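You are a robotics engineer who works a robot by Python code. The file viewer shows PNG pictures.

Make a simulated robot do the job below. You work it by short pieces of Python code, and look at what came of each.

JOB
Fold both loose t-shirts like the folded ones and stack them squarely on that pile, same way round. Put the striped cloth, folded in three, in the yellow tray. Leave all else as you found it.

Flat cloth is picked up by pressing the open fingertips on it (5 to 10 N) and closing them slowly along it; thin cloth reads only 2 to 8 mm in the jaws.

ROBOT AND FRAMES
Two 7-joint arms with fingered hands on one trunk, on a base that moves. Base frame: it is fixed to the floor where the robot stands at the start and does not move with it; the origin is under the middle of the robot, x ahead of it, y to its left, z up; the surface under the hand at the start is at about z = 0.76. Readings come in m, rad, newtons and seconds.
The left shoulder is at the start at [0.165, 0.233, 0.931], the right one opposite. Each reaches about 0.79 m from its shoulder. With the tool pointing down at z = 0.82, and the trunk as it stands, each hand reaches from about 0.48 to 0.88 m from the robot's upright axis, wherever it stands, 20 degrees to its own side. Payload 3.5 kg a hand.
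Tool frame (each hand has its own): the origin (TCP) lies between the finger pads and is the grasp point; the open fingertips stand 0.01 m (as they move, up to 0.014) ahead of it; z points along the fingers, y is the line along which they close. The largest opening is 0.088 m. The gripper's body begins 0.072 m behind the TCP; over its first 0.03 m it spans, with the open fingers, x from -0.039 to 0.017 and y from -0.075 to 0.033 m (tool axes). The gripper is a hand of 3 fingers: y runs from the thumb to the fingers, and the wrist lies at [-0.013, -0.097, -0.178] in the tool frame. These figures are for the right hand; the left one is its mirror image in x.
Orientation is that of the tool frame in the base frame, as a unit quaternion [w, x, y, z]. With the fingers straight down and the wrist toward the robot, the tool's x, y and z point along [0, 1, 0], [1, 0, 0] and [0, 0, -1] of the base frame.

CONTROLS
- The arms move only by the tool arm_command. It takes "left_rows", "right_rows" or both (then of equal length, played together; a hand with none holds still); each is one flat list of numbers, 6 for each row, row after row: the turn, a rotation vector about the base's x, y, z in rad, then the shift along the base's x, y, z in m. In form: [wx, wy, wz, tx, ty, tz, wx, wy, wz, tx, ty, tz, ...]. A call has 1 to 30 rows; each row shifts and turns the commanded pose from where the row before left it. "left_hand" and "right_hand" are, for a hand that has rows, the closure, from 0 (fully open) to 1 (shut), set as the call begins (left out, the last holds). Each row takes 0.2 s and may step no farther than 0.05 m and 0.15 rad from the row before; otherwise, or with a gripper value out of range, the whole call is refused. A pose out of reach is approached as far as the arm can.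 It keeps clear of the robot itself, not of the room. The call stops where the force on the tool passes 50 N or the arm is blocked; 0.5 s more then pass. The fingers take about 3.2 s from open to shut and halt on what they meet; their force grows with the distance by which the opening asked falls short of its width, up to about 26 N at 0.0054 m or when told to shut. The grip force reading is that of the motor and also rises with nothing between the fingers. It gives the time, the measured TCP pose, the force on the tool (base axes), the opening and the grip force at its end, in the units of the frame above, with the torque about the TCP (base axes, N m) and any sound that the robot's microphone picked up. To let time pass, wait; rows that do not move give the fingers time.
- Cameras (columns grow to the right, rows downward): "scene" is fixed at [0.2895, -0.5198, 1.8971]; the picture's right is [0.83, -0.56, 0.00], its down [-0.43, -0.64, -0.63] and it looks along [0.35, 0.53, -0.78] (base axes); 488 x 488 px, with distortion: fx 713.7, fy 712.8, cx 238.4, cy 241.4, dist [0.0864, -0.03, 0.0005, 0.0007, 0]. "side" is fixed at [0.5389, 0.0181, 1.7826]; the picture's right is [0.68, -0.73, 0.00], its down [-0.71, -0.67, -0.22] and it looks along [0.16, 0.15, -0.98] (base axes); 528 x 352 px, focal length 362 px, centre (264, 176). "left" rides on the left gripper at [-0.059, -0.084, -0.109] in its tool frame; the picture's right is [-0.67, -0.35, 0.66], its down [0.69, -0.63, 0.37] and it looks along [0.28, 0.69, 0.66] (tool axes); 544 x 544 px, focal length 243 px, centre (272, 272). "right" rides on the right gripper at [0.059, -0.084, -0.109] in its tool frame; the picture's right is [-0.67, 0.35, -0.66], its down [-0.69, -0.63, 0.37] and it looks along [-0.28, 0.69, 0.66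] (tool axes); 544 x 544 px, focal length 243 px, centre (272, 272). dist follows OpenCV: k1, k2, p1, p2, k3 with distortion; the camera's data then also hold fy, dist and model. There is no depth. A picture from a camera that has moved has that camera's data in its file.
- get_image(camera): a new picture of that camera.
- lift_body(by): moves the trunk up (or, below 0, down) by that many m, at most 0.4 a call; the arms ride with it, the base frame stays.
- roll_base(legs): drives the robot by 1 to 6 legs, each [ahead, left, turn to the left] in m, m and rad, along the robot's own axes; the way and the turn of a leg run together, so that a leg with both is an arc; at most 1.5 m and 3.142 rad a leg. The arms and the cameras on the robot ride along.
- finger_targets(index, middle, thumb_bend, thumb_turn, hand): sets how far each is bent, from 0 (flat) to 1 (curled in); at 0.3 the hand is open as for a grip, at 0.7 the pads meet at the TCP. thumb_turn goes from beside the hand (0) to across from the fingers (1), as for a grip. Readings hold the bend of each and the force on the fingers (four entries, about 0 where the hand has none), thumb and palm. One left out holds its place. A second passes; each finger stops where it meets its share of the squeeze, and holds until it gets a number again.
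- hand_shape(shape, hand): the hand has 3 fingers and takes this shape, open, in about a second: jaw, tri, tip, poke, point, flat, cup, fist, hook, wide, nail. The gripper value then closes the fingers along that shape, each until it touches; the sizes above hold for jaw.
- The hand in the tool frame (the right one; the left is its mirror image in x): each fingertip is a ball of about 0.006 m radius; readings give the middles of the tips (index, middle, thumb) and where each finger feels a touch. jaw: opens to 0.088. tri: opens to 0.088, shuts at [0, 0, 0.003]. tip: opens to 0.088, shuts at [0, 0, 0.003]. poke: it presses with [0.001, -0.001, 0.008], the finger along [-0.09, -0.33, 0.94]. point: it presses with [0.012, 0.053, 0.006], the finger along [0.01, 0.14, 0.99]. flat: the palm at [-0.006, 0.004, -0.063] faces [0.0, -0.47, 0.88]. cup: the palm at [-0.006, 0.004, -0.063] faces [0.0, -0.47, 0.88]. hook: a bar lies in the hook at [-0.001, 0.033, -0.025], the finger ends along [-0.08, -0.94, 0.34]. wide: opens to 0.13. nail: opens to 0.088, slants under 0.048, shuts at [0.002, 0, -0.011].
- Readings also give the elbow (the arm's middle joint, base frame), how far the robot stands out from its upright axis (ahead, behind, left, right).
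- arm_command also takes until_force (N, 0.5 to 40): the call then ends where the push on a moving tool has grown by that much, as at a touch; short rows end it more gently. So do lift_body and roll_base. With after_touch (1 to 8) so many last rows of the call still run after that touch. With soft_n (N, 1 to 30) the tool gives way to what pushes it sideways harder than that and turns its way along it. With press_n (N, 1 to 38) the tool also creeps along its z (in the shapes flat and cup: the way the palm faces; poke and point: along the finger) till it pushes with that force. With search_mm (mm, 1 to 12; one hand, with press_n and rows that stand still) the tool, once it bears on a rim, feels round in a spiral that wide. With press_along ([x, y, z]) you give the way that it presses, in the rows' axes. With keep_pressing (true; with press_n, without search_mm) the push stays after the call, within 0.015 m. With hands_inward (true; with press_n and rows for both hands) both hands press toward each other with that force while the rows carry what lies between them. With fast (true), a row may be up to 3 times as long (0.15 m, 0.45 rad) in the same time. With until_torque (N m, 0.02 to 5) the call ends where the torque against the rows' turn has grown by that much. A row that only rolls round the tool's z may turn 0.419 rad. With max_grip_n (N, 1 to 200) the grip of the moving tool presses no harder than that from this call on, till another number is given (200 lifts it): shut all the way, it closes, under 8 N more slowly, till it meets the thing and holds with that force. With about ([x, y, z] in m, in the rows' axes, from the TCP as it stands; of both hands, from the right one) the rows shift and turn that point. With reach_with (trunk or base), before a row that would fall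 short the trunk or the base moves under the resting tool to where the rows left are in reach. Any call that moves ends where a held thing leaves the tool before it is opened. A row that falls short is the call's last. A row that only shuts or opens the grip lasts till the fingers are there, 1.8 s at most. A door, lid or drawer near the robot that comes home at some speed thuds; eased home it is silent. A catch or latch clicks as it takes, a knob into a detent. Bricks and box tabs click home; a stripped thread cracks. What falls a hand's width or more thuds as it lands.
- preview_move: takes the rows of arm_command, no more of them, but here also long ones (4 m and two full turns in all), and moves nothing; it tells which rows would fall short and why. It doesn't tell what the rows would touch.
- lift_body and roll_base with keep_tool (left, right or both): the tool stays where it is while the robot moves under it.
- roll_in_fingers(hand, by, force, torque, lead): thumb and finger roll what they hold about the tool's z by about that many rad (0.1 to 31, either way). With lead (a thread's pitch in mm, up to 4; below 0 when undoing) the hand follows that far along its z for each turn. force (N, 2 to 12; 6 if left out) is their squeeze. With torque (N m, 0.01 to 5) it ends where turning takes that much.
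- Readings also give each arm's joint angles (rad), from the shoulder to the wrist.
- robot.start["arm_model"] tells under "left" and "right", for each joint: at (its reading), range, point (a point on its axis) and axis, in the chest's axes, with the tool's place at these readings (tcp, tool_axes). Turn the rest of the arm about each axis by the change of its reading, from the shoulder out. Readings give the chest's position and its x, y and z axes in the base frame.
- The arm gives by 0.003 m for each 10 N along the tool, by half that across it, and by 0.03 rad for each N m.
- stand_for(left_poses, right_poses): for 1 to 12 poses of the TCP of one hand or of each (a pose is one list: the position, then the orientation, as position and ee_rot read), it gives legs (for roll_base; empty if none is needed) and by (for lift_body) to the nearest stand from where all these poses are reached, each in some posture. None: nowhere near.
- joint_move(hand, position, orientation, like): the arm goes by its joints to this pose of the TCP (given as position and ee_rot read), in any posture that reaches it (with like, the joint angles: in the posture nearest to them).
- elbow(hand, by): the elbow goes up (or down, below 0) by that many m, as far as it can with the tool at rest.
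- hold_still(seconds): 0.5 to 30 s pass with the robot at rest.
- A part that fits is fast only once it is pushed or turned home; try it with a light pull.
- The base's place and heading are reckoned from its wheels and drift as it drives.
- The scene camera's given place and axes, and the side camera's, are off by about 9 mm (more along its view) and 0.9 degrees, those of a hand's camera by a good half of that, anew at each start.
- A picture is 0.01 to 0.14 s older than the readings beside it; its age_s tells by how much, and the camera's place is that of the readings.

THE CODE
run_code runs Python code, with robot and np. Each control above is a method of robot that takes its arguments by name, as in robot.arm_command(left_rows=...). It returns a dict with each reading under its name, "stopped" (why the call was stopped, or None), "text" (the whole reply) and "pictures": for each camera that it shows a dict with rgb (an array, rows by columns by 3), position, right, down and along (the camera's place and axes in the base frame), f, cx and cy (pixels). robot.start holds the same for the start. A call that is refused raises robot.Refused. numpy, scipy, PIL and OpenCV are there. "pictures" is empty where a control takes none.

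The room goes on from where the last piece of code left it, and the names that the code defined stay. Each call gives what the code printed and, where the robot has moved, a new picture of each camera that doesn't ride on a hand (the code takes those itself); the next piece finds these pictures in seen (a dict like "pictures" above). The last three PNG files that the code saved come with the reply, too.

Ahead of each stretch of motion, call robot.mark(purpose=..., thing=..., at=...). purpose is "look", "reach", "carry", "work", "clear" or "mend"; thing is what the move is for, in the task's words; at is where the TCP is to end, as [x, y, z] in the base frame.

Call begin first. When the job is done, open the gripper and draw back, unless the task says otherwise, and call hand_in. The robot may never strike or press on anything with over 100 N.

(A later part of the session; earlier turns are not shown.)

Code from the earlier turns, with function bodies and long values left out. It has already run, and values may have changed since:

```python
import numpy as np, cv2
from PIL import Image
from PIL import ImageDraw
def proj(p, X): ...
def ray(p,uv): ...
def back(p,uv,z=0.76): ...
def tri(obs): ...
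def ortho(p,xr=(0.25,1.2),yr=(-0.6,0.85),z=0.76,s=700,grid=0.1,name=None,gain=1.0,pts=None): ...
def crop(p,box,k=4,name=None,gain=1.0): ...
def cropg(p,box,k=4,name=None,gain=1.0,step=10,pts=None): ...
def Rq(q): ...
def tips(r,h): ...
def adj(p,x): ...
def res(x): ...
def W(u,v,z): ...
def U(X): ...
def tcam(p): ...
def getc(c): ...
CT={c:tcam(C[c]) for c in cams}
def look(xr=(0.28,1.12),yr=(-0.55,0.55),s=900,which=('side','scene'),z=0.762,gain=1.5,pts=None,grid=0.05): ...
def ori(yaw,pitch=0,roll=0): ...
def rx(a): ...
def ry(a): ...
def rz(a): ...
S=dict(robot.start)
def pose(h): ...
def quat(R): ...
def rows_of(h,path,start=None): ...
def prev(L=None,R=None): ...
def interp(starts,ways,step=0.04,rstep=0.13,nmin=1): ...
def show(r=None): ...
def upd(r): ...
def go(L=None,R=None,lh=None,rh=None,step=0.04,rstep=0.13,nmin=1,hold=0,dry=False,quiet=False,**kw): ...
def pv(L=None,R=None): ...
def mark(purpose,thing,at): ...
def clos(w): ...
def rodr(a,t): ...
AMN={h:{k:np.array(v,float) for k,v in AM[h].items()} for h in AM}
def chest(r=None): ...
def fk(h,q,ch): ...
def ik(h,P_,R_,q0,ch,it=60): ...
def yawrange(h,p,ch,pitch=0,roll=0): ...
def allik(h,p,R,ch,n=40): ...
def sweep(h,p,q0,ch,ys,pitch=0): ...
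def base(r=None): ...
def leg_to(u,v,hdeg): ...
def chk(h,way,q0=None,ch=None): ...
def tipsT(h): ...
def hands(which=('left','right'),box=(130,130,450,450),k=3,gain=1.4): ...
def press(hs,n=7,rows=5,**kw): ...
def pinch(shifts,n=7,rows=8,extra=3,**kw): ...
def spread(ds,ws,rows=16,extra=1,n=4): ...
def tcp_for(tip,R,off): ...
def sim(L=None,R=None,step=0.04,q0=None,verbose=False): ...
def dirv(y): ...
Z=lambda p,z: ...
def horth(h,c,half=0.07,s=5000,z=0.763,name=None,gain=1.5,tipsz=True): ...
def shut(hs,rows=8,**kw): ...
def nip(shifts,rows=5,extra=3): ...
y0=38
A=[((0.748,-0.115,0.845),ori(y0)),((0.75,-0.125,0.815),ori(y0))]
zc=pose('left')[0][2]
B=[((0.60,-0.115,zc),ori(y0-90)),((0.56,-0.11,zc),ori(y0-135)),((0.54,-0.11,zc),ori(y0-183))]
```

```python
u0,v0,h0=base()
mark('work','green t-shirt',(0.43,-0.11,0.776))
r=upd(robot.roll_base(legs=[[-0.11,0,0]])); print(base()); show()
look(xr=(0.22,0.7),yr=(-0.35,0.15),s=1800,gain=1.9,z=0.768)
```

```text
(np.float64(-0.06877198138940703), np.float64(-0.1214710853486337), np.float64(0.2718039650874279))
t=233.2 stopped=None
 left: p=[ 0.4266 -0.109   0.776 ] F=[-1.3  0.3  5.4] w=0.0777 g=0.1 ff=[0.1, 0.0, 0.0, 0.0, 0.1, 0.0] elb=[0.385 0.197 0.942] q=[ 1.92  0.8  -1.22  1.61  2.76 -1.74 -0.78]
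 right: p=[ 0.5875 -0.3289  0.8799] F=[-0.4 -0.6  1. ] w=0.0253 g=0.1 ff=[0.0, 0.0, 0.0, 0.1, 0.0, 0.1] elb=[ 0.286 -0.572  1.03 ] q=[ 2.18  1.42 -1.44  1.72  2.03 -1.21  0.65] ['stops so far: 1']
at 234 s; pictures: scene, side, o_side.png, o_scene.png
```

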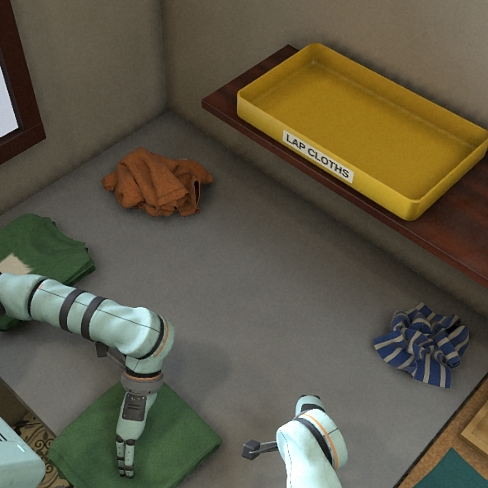

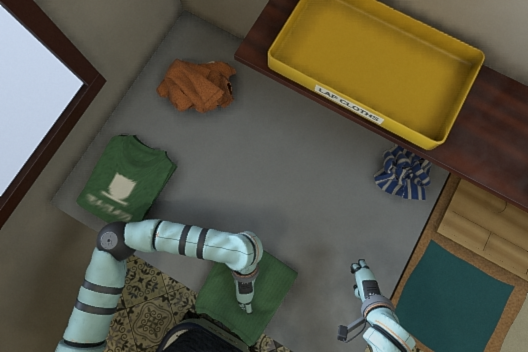

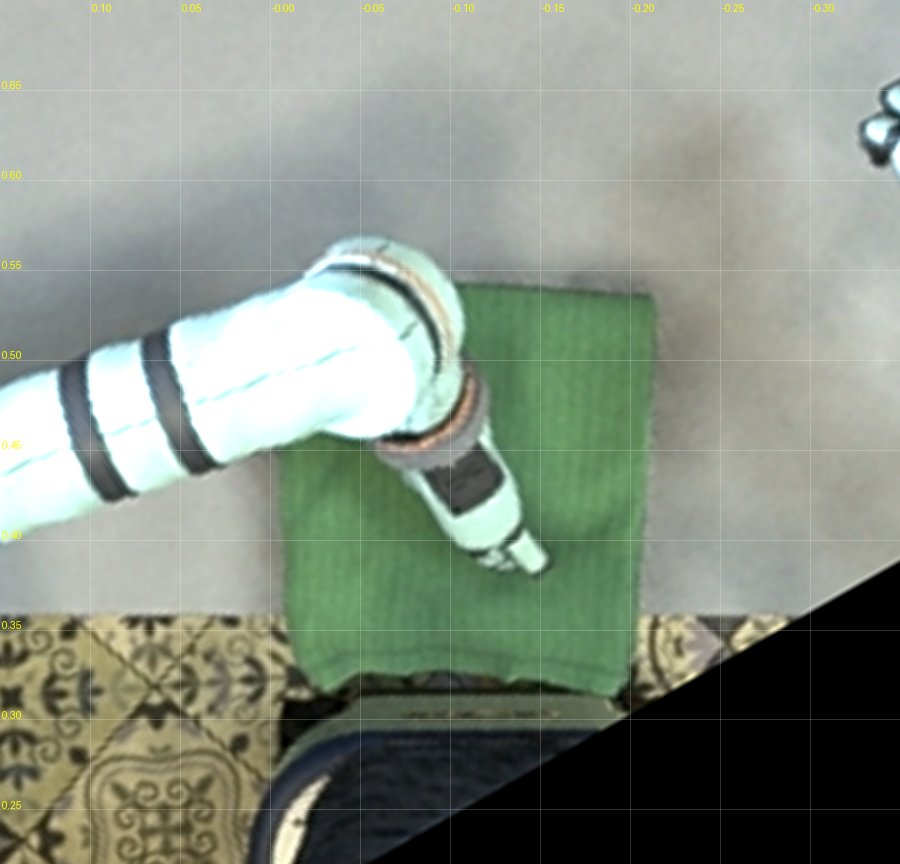

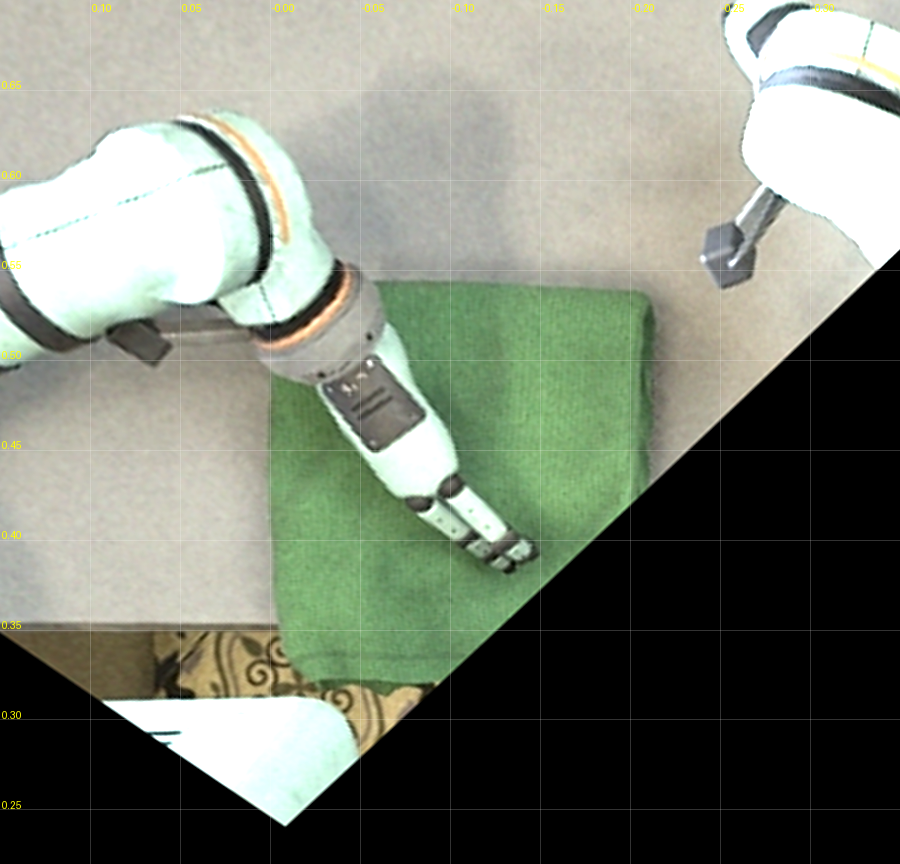

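```python
import inspect
show()
look((0.2,1.1),(-0.55,0.55))
```

```text
t=233.2 stopped=None
 left: p=[ 0.4266 -0.109   0.776 ] F=[-1.3  0.3  5.4] w=0.0777 g=0.1 ff=[0.1, 0.0, 0.0, 0.0, 0.1, 0.0] elb=[0.385 0.197 0.942] q=[ 1.92  0.8  -1.22  1.61  2.76 -1.74 -0.78]
 right: p=[ 0.5875 -0.3289  0.8799] F=[-0.4 -0.6  1. ] w=0.0253 g=0.1 ff=[0.0, 0.0, 0.0, 0.1, 0.0, 0.1] elb=[ 0.286 -0.572  1.03 ] q=[ 2.18  1.42 -1.44  1.72  2.03 -1.21  0.65] ['stops so far: 1']
at 236 s; pictures: o_side.png, o_scene.png
```

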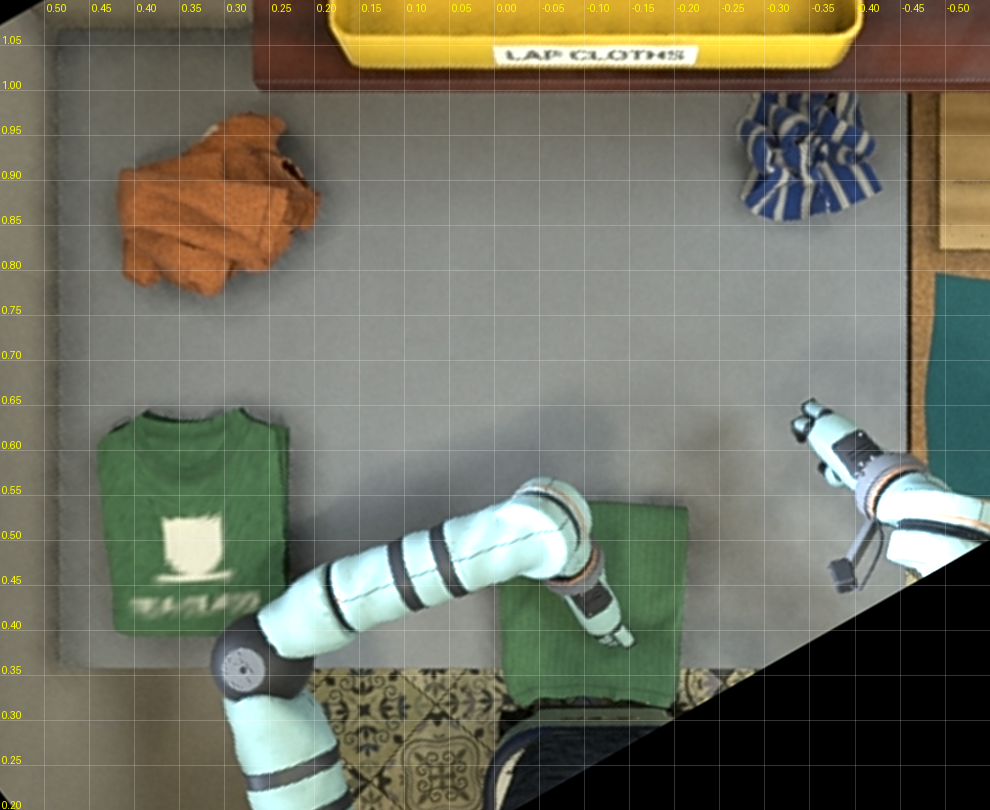

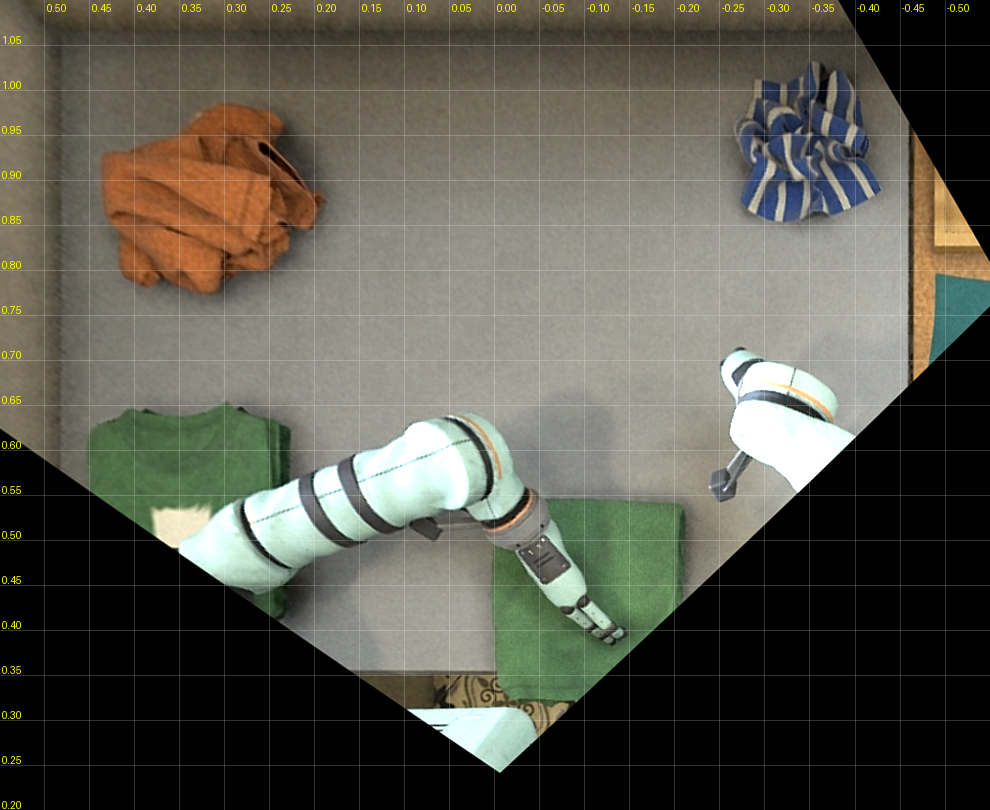

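```python
def chest_at(u,v,hd,dz=0):
    u0,v0,h0=base(); p,R=chest(); Q=rz(hd-h0)
    return np.array([u,v,dz])+Q@(p-np.array([u0,v0,0])), Q@R
print(base(), S['stands out'] if 'stands out' in S else [ (k,S[k]) for k in S if 'stand' in k])
print(AMN['left']['range'])
for bu in (-0.25,-0.32,-0.40):
  for pit in (50,65,80):
    ch=chest_at(bu,-0.105,0)
    print(bu,pit)
    chk('left',[((bu+0.55,0.0,0.86),ori(-90)),((bu+0.55,0.0,0.86),ori(-30,20)),((0.345,-0.035,0.767),ori(-20,pit))][0:2],ch=ch) if False else None
    q=np.array(S['left_joint angles'])
    for p,R in [((bu+0.55,0.0,0.86),ori(-90)),((bu+0.55,0.0,0.86),ori(-30,20)),((0.345,-0.035,0.767),ori(-20,pit))]:
        q,e,pts=ik('left',np.array(p),R,q,ch,120)
    print('   L',np.round(q,2),round(e,3),np.round(pts[3],2),np.round(pts[5],2))
    q=np.array(S['right_joint angles'])
    for p,R in [((bu+0.55,-0.25,0.86),ori(30,20)),((0.345,-0.175,0.767),ori(20,pit))]:
        q,e,pts=ik('right',np.array(p),R,q,ch,120)
    print('   R',np.round(q,2),round(e,3),np.round(pts[3],2),np.round(pts[5],2))
hands()
```

```text
(np.float64(-0.06877198138940703), np.float64(-0.1214710853486337), np.float64(0.2718039650874279)) [0.71, 0.26, 0.38, 0.52]
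[[-1.1519  2.9671]
 [-0.4014  2.5656]
 [-2.5656  2.5656]
 [ 0.0349  2.5133]
 [-2.8623  2.8623]
 [-2.8623  2.8623]
 [-3.002   3.002 ]]
-0.25 50
   L [ 1.5   1.12 -1.38  2.32  0.03 -1.45  2.17] 0.0 [0.14 0.32 0.87] [0.16 0.04 0.81]
   R [ 1.54  1.12 -1.43  2.32  0.04 -1.47  2.2 ] 0.0 [ 0.14 -0.53  0.88] [ 0.16 -0.25  0.81]
-0.25 65
   L [ 1.34  1.06 -1.37  2.23 -0.41 -1.48  2.29] 0.0 [0.12 0.32 0.83] [0.16 0.05 0.75]
   R [ 1.37  1.05 -1.41  2.23 -0.39 -1.51  2.31] 0.0 [ 0.13 -0.53  0.83] [ 0.16 -0.26  0.75]
-0.25 80
   L [ 1.18  0.96 -1.3   2.07 -0.82 -1.49  2.43] 0.0 [0.11 0.31 0.78] [0.17 0.04 0.7 ]
   R [ 1.2   0.95 -1.33  2.07 -0.8  -1.51  2.44] 0.0 [ 0.11 -0.52  0.78] [ 0.17 -0.25  0.7 ]
-0.32 50
   L [ 1.52  1.08 -1.31  2.07 -0.02 -1.19  2.08] 0.0 [0.08 0.31 0.87] [0.16 0.04 0.81]
   R [ 1.56  1.07 -1.36  2.07 -0.01 -1.21  2.12] 0.0 [ 0.08 -0.52  0.87] [ 0.16 -0.25  0.81]
-0.32 65
   L [ 1.36  1.   -1.27  1.99 -0.46 -1.23  2.28] 0.0 [0.07 0.31 0.82] [0.16 0.05 0.75]
   R [ 1.39  1.   -1.31  1.99 -0.45 -1.26  2.3 ] 0.0 [ 0.07 -0.52  0.83] [ 0.16 -0.26  0.75]
-0.32 80
   L [ 1.24  0.9  -1.24  1.83 -0.86 -1.32  2.51] 0.0 [0.06 0.29 0.78] [0.17 0.04 0.7 ]
   R [ 1.27  0.9  -1.27  1.83 -0.84 -1.34  2.52] 0.0 [ 0.06 -0.5   0.79] [ 0.17 -0.25  0.7 ]
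-0.4 50
   L [ 1.54  0.97 -1.23  1.73 -0.09 -0.9   1.98] 0.0 [0.01 0.29 0.86] [0.16 0.04 0.81]
   R [ 1.57  0.97 -1.28  1.73 -0.08 -0.91  2.02] 0.0 [ 0.02 -0.5   0.87] [ 0.16 -0.25  0.81]
-0.4 65
   L [ 1.38  0.89 -1.16  1.66 -0.6  -0.94  2.27] 0.0 [0.   0.28 0.81] [0.16 0.05 0.75]
   R [ 1.41  0.89 -1.2   1.66 -0.58 -0.97  2.3 ] 0.0 [ 0.   -0.49  0.82] [ 0.16 -0.26  0.75]
-0.4 80
   L [ 1.29  0.77 -1.12  1.49 -1.03 -1.08  2.62] 0.0 [-0.01  0.26  0.78] [0.17 0.04 0.7 ]
   R [ 1.31  0.77 -1.15  1.49 -1.01 -1.1   2.63] 0.0 [-0.   -0.47  0.78] [ 0.17 -0.25  0.7 ]
at 238 s; pictures: h_left.png, h_right.png
```

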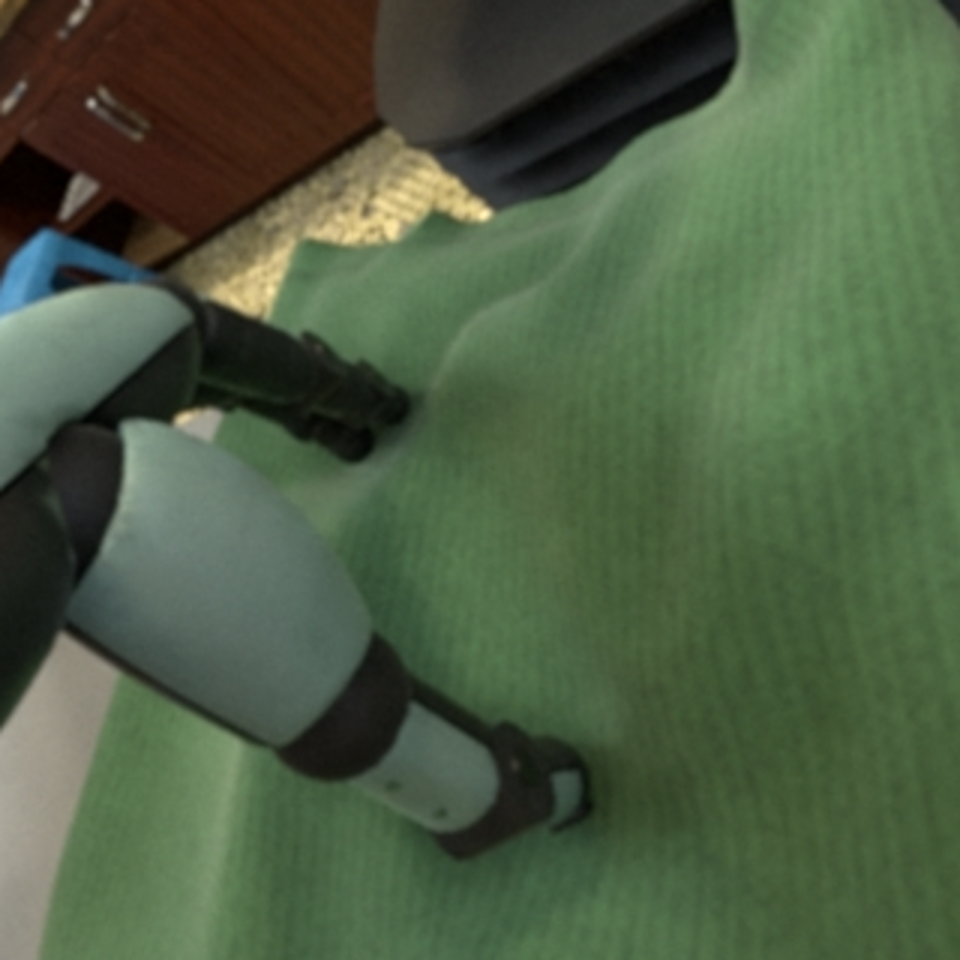

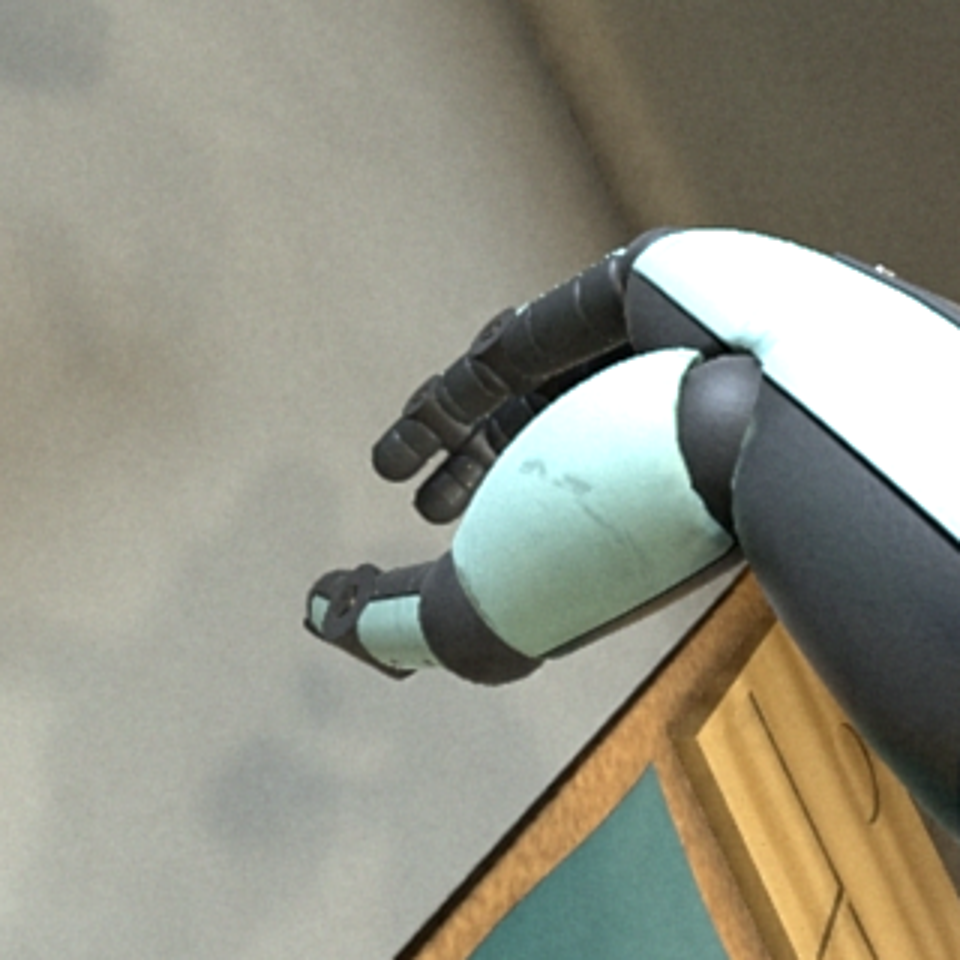

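```python
getc('left'); p=CT['left']
im=Image.fromarray(np.clip(p['rgb']*1.6,0,255).astype(np.uint8)).resize((1088,1088))
d=ImageDraw.Draw(im)
for uu in np.arange(-1.4,0.3,0.2):
    for vv in np.arange(-1.6,0.6,0.2):
        X=np.array([uu,vv,0.0])
        if (X-p['position'])@p['along']<0.1: continue
        a=np.ravel(proj(p,X))*2
        d.ellipse([a[0]-2,a[1]-2,a[0]+2,a[1]+2],fill='red'); d.text((a[0]+3,a[1]),f'{uu:.1f},{vv:.1f}',fill='yellow')
im.save('a.png')
getc('side'); Image.fromarray(CT['side']['rgb']).resize((1056,704)).save('b.png')
```

```text
at 241 s; pictures: a.png, b.png
```

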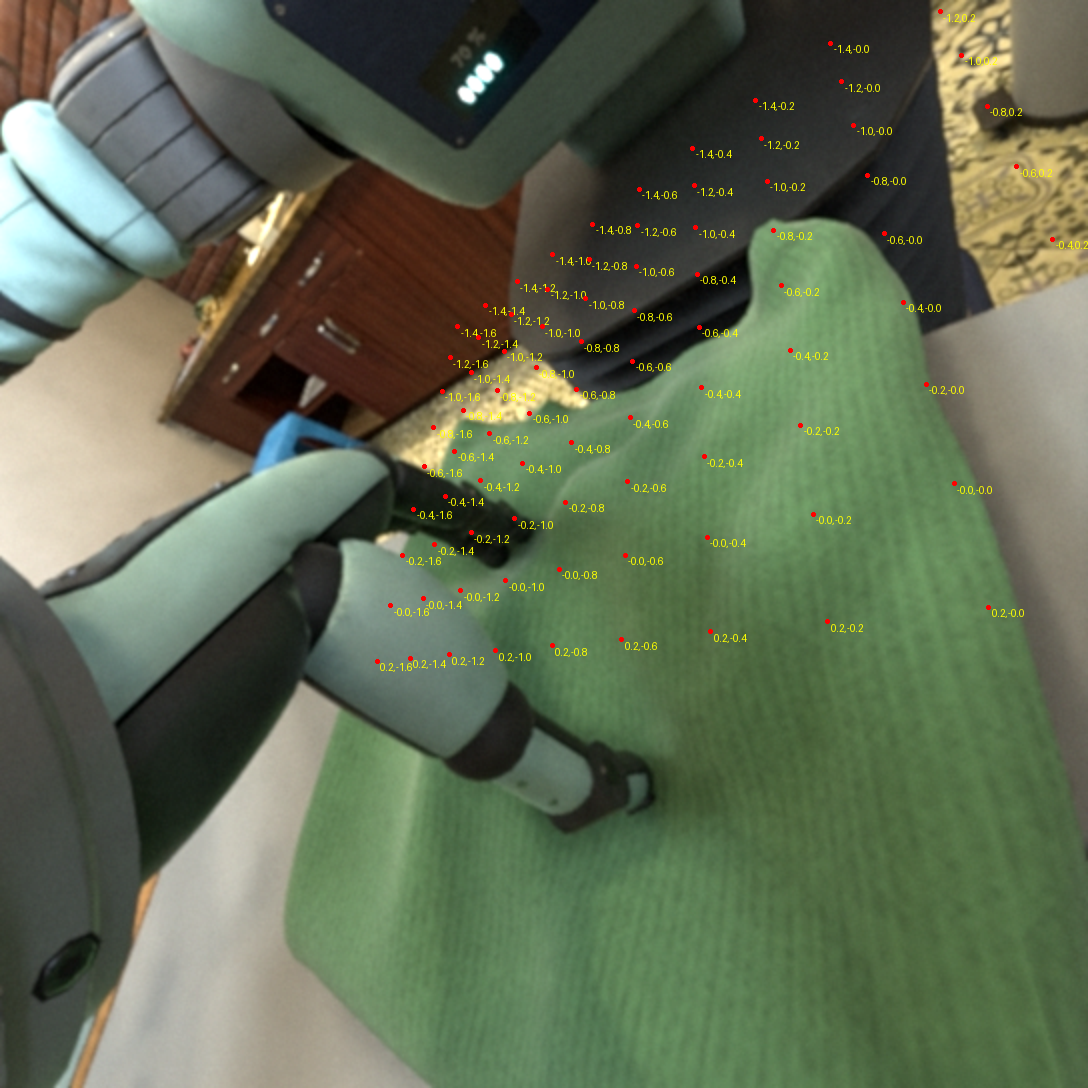

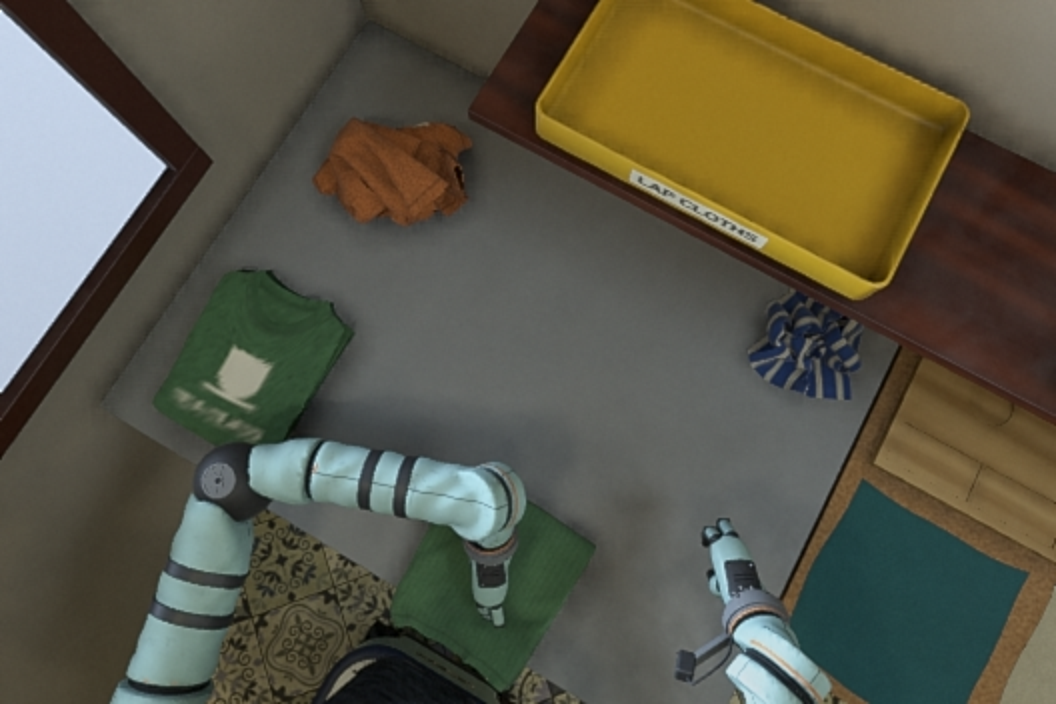

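```python
mark('clear','green t-shirt',(0.47,-0.06,0.85))
Lw=[((0.43,-0.107,0.805),ori(-143)),((0.47,-0.06,0.85),ori(-105))]
sim(L=Lw)
go(L=Lw,lh=clos(0.06))
mark('reach','green t-shirt',(0.345,-0.035,0.767))
r=upd(robot.roll_base(legs=[leg_to(-0.30,-0.105,0)])); show(r); print(base())
look((0.1,0.7),(-0.45,0.25),s=1400)
hands(box=(0,0,544,544),k=2)
```

```text
left: maxerr 0.000 elbow zmin 0.957 v[0.20,0.27] end [0.35 0.27 0.99] wrist zmin 0.98 zmax 1.03 umax 0.51 vmax 0.03 qend [ 2.02  1.1  -1.22  1.71  2.63 -1.44 -0.4 ] q4[1.58,1.71]
7 rows: every row is in reach
t=242.6 stopped=None
 left: p=[ 0.4709 -0.0594  0.8497] F=[0.5 0.6 0.8] w=0.0625 g=0.0 ff=[0.0, 0.1, 0.0, 0.1, 0.0, 0.0] elb=[0.347 0.269 0.992] q=[ 2.02  1.1  -1.21  1.73  2.63 -1.44 -0.38]
 right: p=[ 0.5878 -0.3288  0.8797] F=[-0.1 -0.4  0.7] w=0.0253 g=0.1 ff=[0.1, 0.0, 0.0, 0.0, 0.1, 0.0] elb=[ 0.285 -0.571  1.03 ] q=[ 2.18  1.42 -1.44  1.72  2.02 -1.21  0.65] ["left joints allow a turn about the tool's z of: [0.349, -3.142]", 'stops so far: 1']
t=244.9 stopped=None
 left: p=[ 0.2394 -0.0451  0.8494] F=[0.7 0.5 0.2] w=0.0625 g=0.1 ff=[0.0, 0.0, 0.0, 0.1, 0.1, 0.0] elb=[0.116 0.284 0.991] q=[ 2.02  1.1  -1.21  1.73  2.63 -1.44 -0.38]
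 right: p=[ 0.3563 -0.3144  0.8793] F=[-1.1 -0.7  1.8] w=0.0253 g=0.1 ff=[0.0, 0.0, 0.0, 0.0, 0.0, 0.1] elb=[ 0.053 -0.556  1.03 ] q=[ 2.18  1.42 -1.44  1.72  2.02 -1.21  0.65] ['stops so far: 1']
(np.float64(-0.29999043695904015), np.float64(-0.10647655954774327), np.float64(0.09991662654818237))
at 245 s; pictures: scene, side, o_scene.png, h_left.png, h_right.png
```

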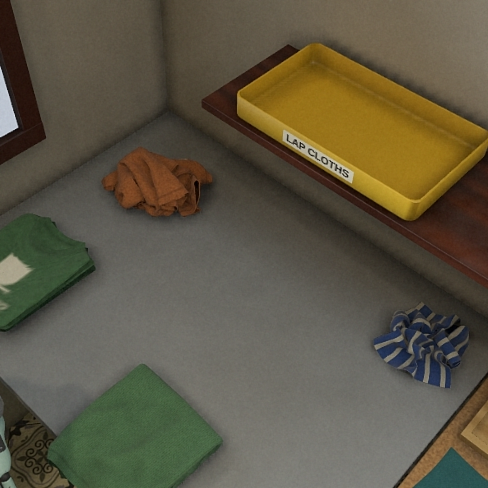

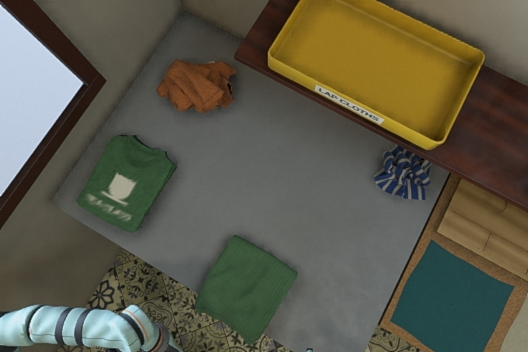

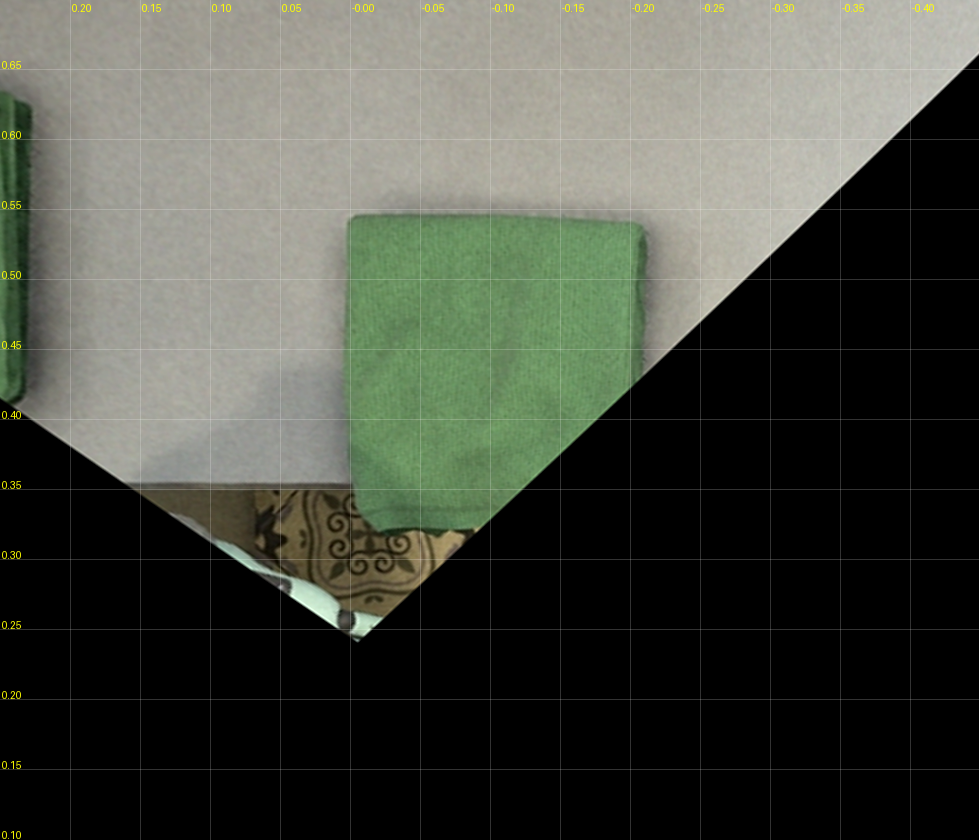

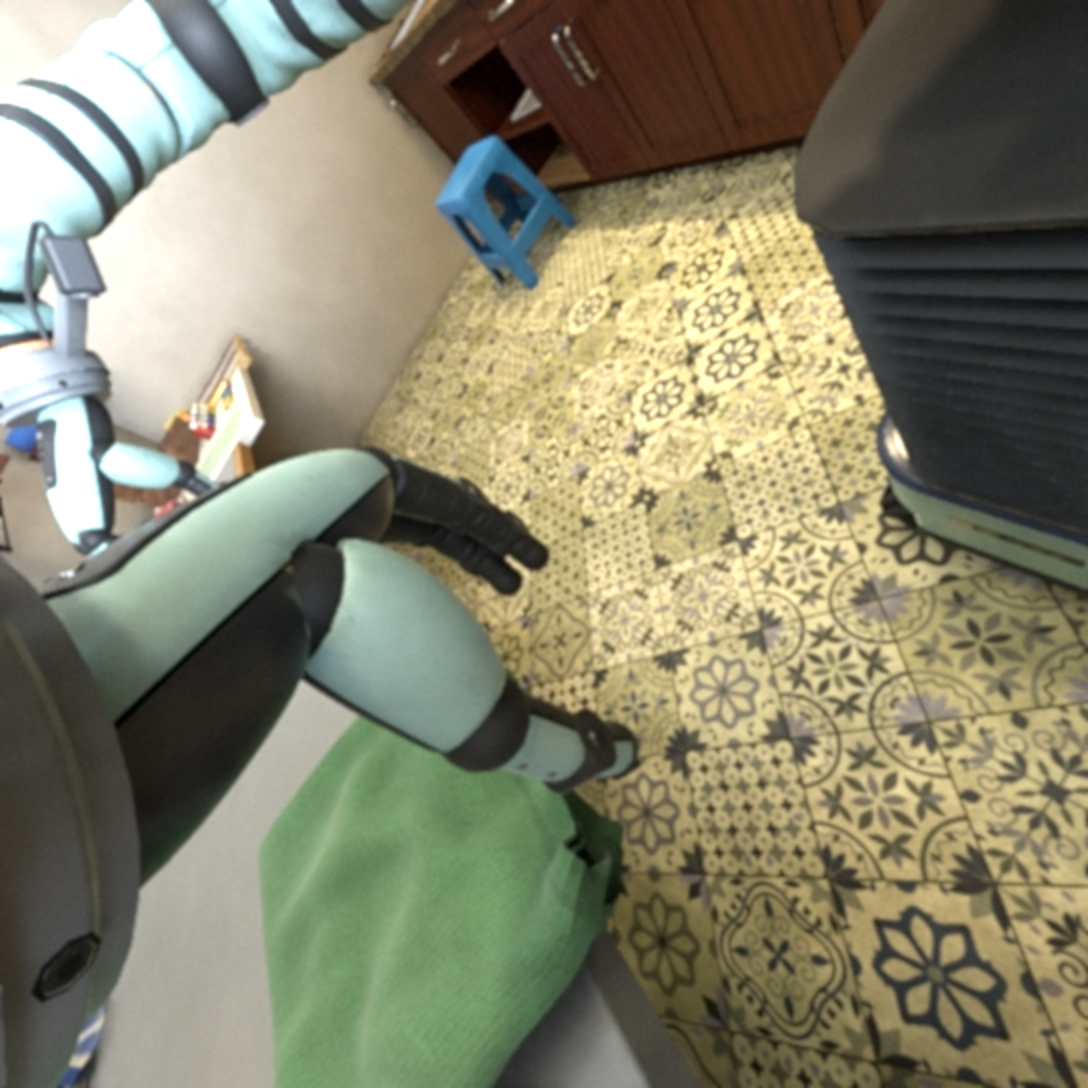

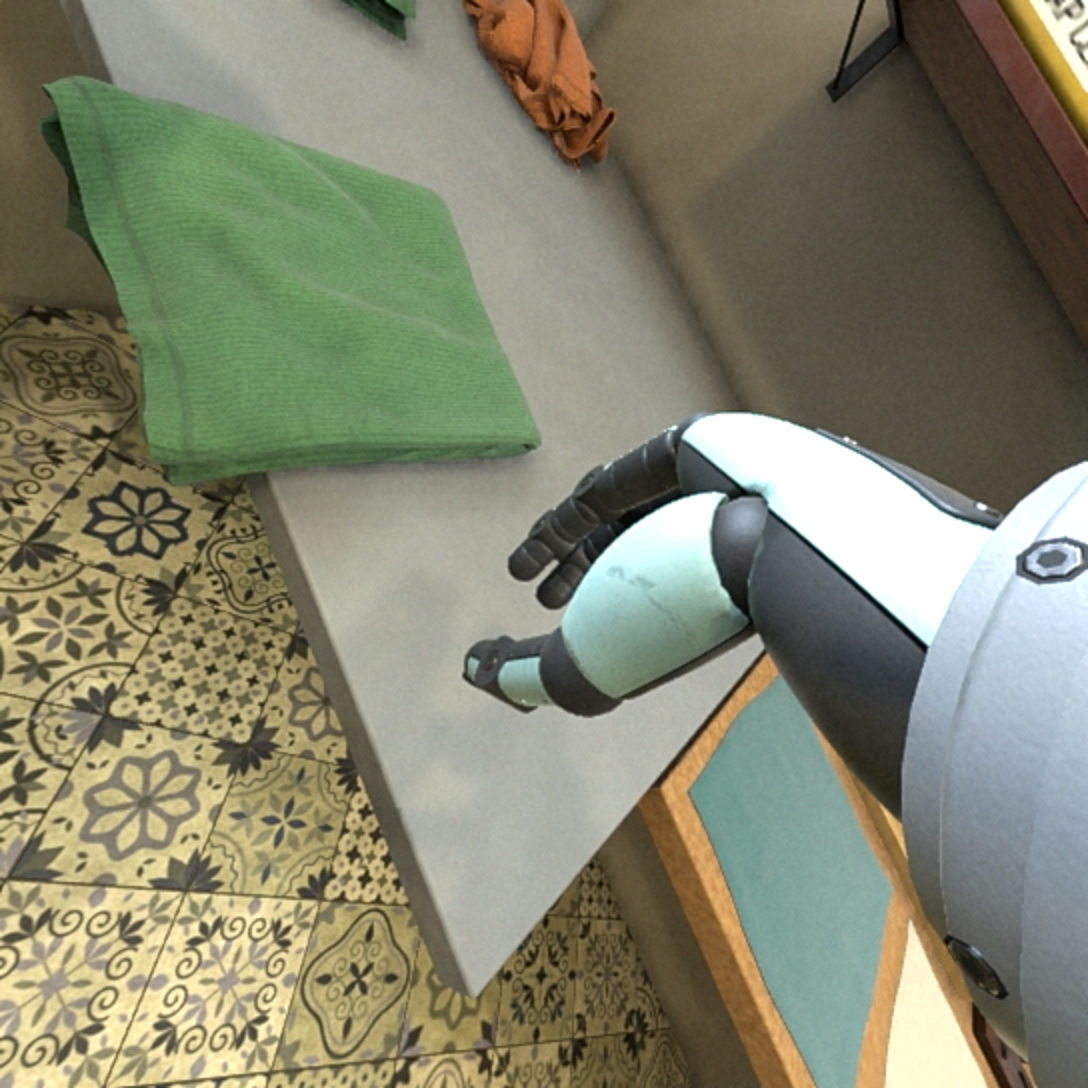

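```python
mark('reach','green t-shirt',(0.345,-0.035,0.767))
Lw=[((0.235,-0.02,0.83),ori(-55,25)),((0.265,-0.012,0.768),ori(-18,65))]
Rw=[((0.27,-0.25,0.84),ori(25,35)),((0.265,-0.198,0.768),ori(18,65))]
sim(L=Lw,R=Rw)
go(L=Lw,R=Rw,lh=clos(0.06),rh=clos(0.06))
hands(box=(0,0,544,544),k=2)
```

```text
left: maxerr 0.002 elbow zmin 0.650 v[0.27,0.39] end [-0.1   0.27  0.65] wrist zmin 0.76 zmax 1.02 umax 0.26 vmax 0.12 qend [ 0.51  0.56 -0.47  2.32 -0.53 -0.73  1.25] q4[1.79,2.47]
 right: maxerr 0.003 elbow zmin 0.618 v[-0.60,-0.40] end [-0.14 -0.4   0.62] wrist zmin 0.76 zmax 1.05 umax 0.25 vmax -0.27 qend [ 0.4   0.25 -0.3   2.31 -0.24 -0.53  0.64] q4[1.85,2.47]
16 rows: every row is in reach
t=249.4 stopped=None
 left: p=[ 0.2647 -0.0127  0.7683] F=[-2.   0.4 -1.3] w=0.0627 g=0.0 ff=[0.0, 0.1, 0.1, 0.1, 0.1, 0.1] elb=[-0.014  0.335  0.736] q=[ 0.82  0.94 -0.86  2.35 -0.56 -1.18  1.86]
 right: p=[ 0.2647 -0.1971  0.7686] F=[-0.3  2.5  0.5] w=0.0598 g=0.0 ff=[0.0, 0.0, 0.1, 0.1, 0.0, 0.1] elb=[-0.024 -0.539  0.719] q=[ 0.76  0.88 -0.79  2.35 -0.57 -1.13  1.77] ["left joints allow a turn about the tool's z of: [2.443, -1.396]", "right joints allow a turn about the tool's z of: [1.222, -2.443]", 'stops so far: 1']
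at 249 s; pictures: scene, side, h_left.png, h_right.png
```

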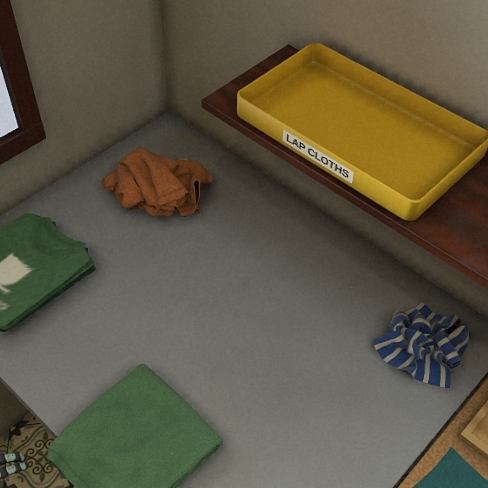

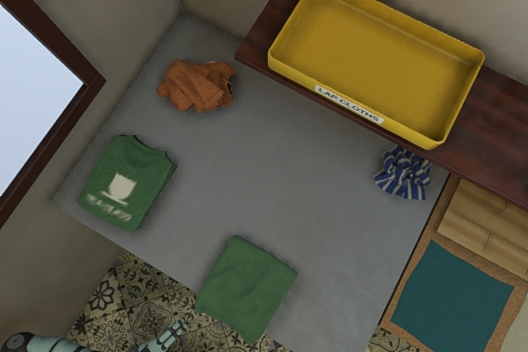

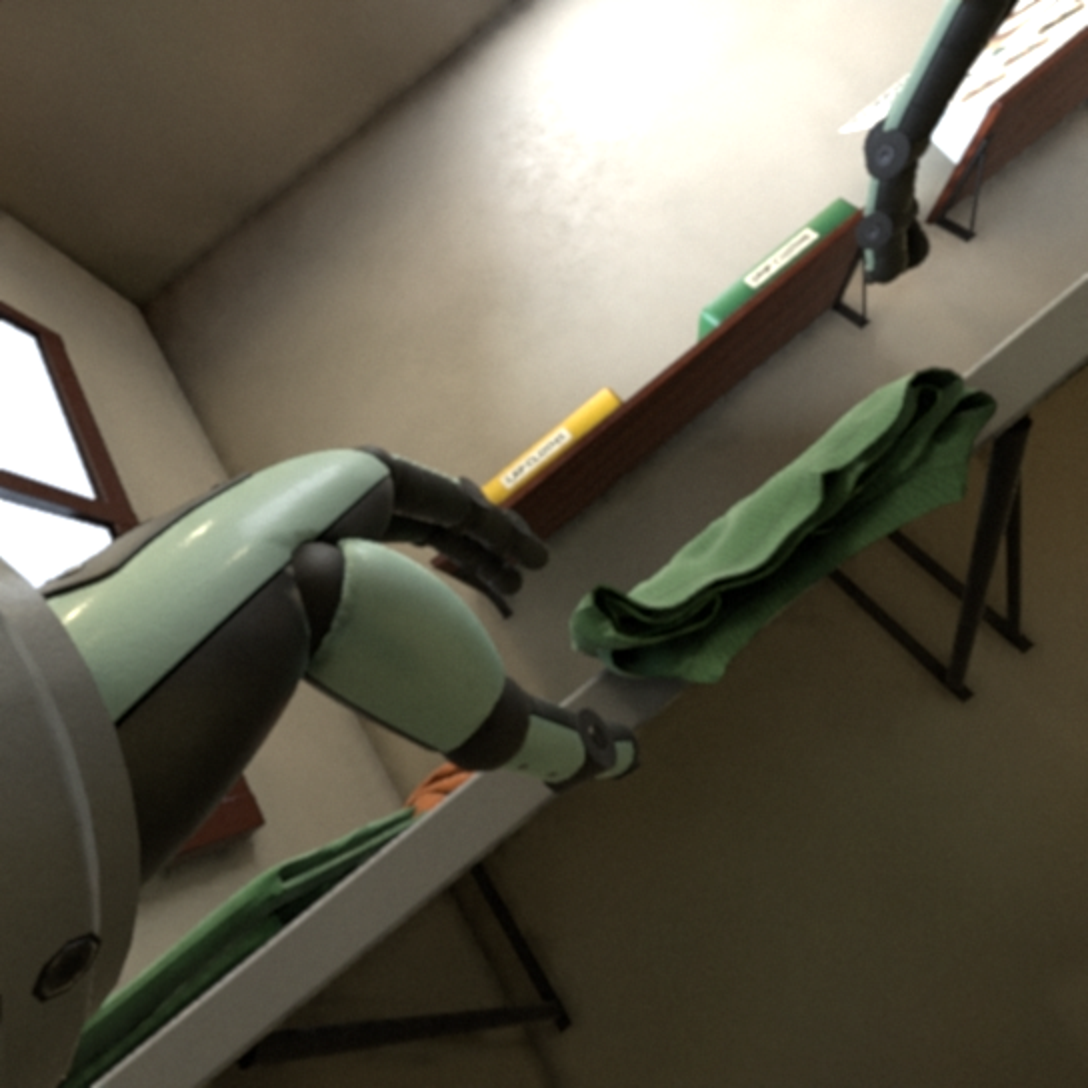

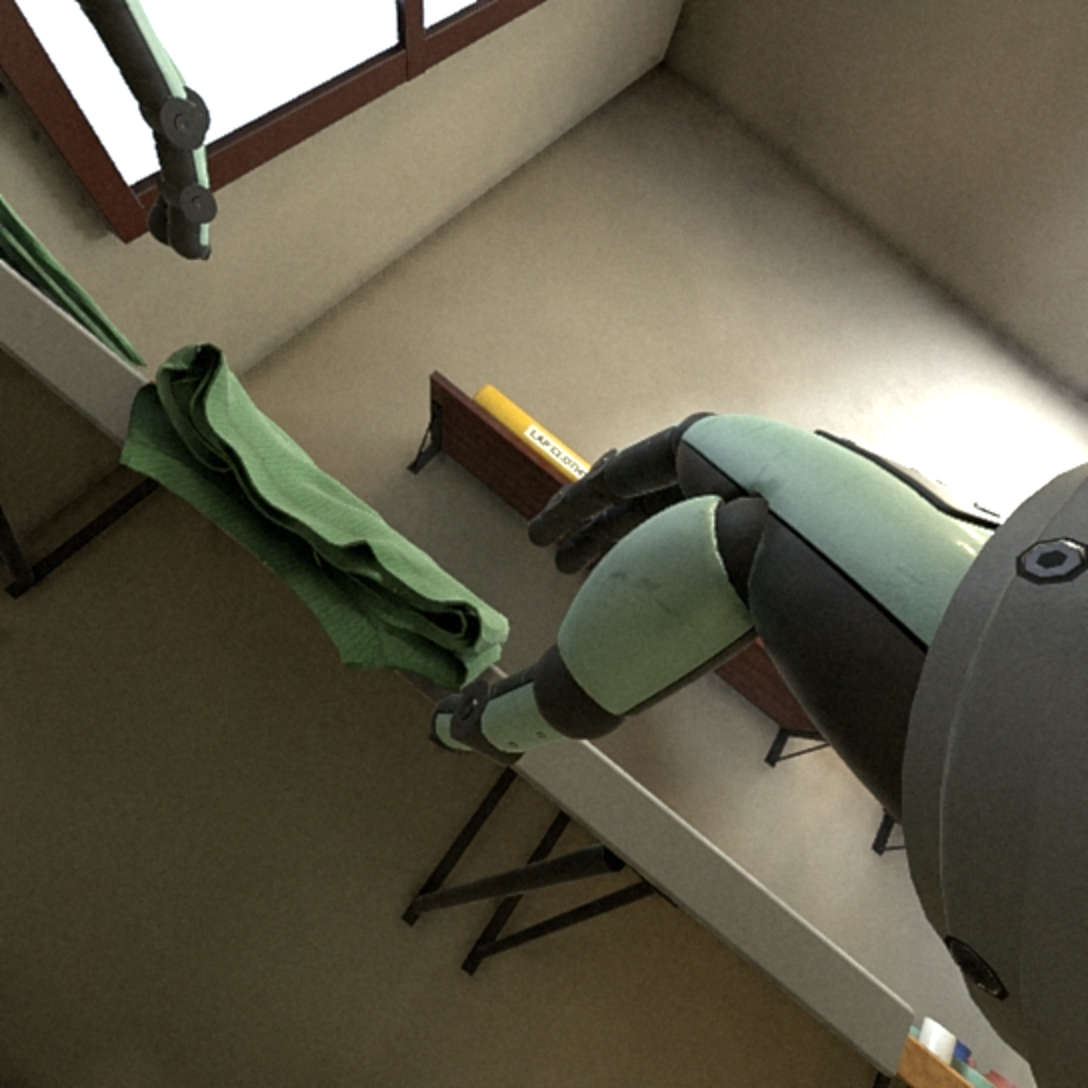

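```python
for n_,a,b in [('Lcollar',(718,682),(123,463)),('Rcollar',(962,499),(346,666)),('hemL',(597,588),(210,347)),('hemR',(935,370),(470,603)),('shR',(995,405),(458,688)),('shL',(610,668),(140,390)),('hemkink',(818,474),(362,542))]:
    print(n_,tri([(CT['left'],np.array(a)/2),(CT['right'],np.array(b)/2)]))
print(tipsT('left'),tipsT('right'))
```

```text
Lcollar (array([ 0.3261, -0.0469,  0.7304]), [np.float64(0.00023870428195013247), np.float64(0.0002387042819501161)])
Rcollar (array([ 0.3254, -0.1621,  0.7258]), [np.float64(2.8182168111988372e-05), np.float64(2.8182168112025337e-05)])
hemL (array([ 0.3196, -0.0341,  0.7859]), [np.float64(0.000507808980293934), np.float64(0.0005078089802940457)])
hemR (array([ 0.307 , -0.183 ,  0.7687]), [np.float64(0.001739788540564693), np.float64(0.0017397885405648675)])
shR (array([ 0.325 , -0.2002,  0.7447]), [np.float64(0.0004108656313337737), np.float64(0.0004108656313339549)])
shL (array([ 0.3377, -0.0174,  0.7582]), [np.float64(0.002018482824937459), np.float64(0.0020184828249374485)])
hemkink (array([ 0.3252, -0.1332,  0.7657]), [np.float64(0.000966063701332238), np.float64(0.0009660637013321565)])
[[ 0.2803 -0.0232  0.7981]
 [ 0.2853 -0.0107  0.7985]
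 [ 0.2529 -0.0096  0.7344]] [[ 0.2809 -0.1861  0.8001]
 [ 0.2851 -0.201   0.7999]
 [ 0.2524 -0.201   0.7335]]
at 249 s; pictures: none, as the robot has not moved
```

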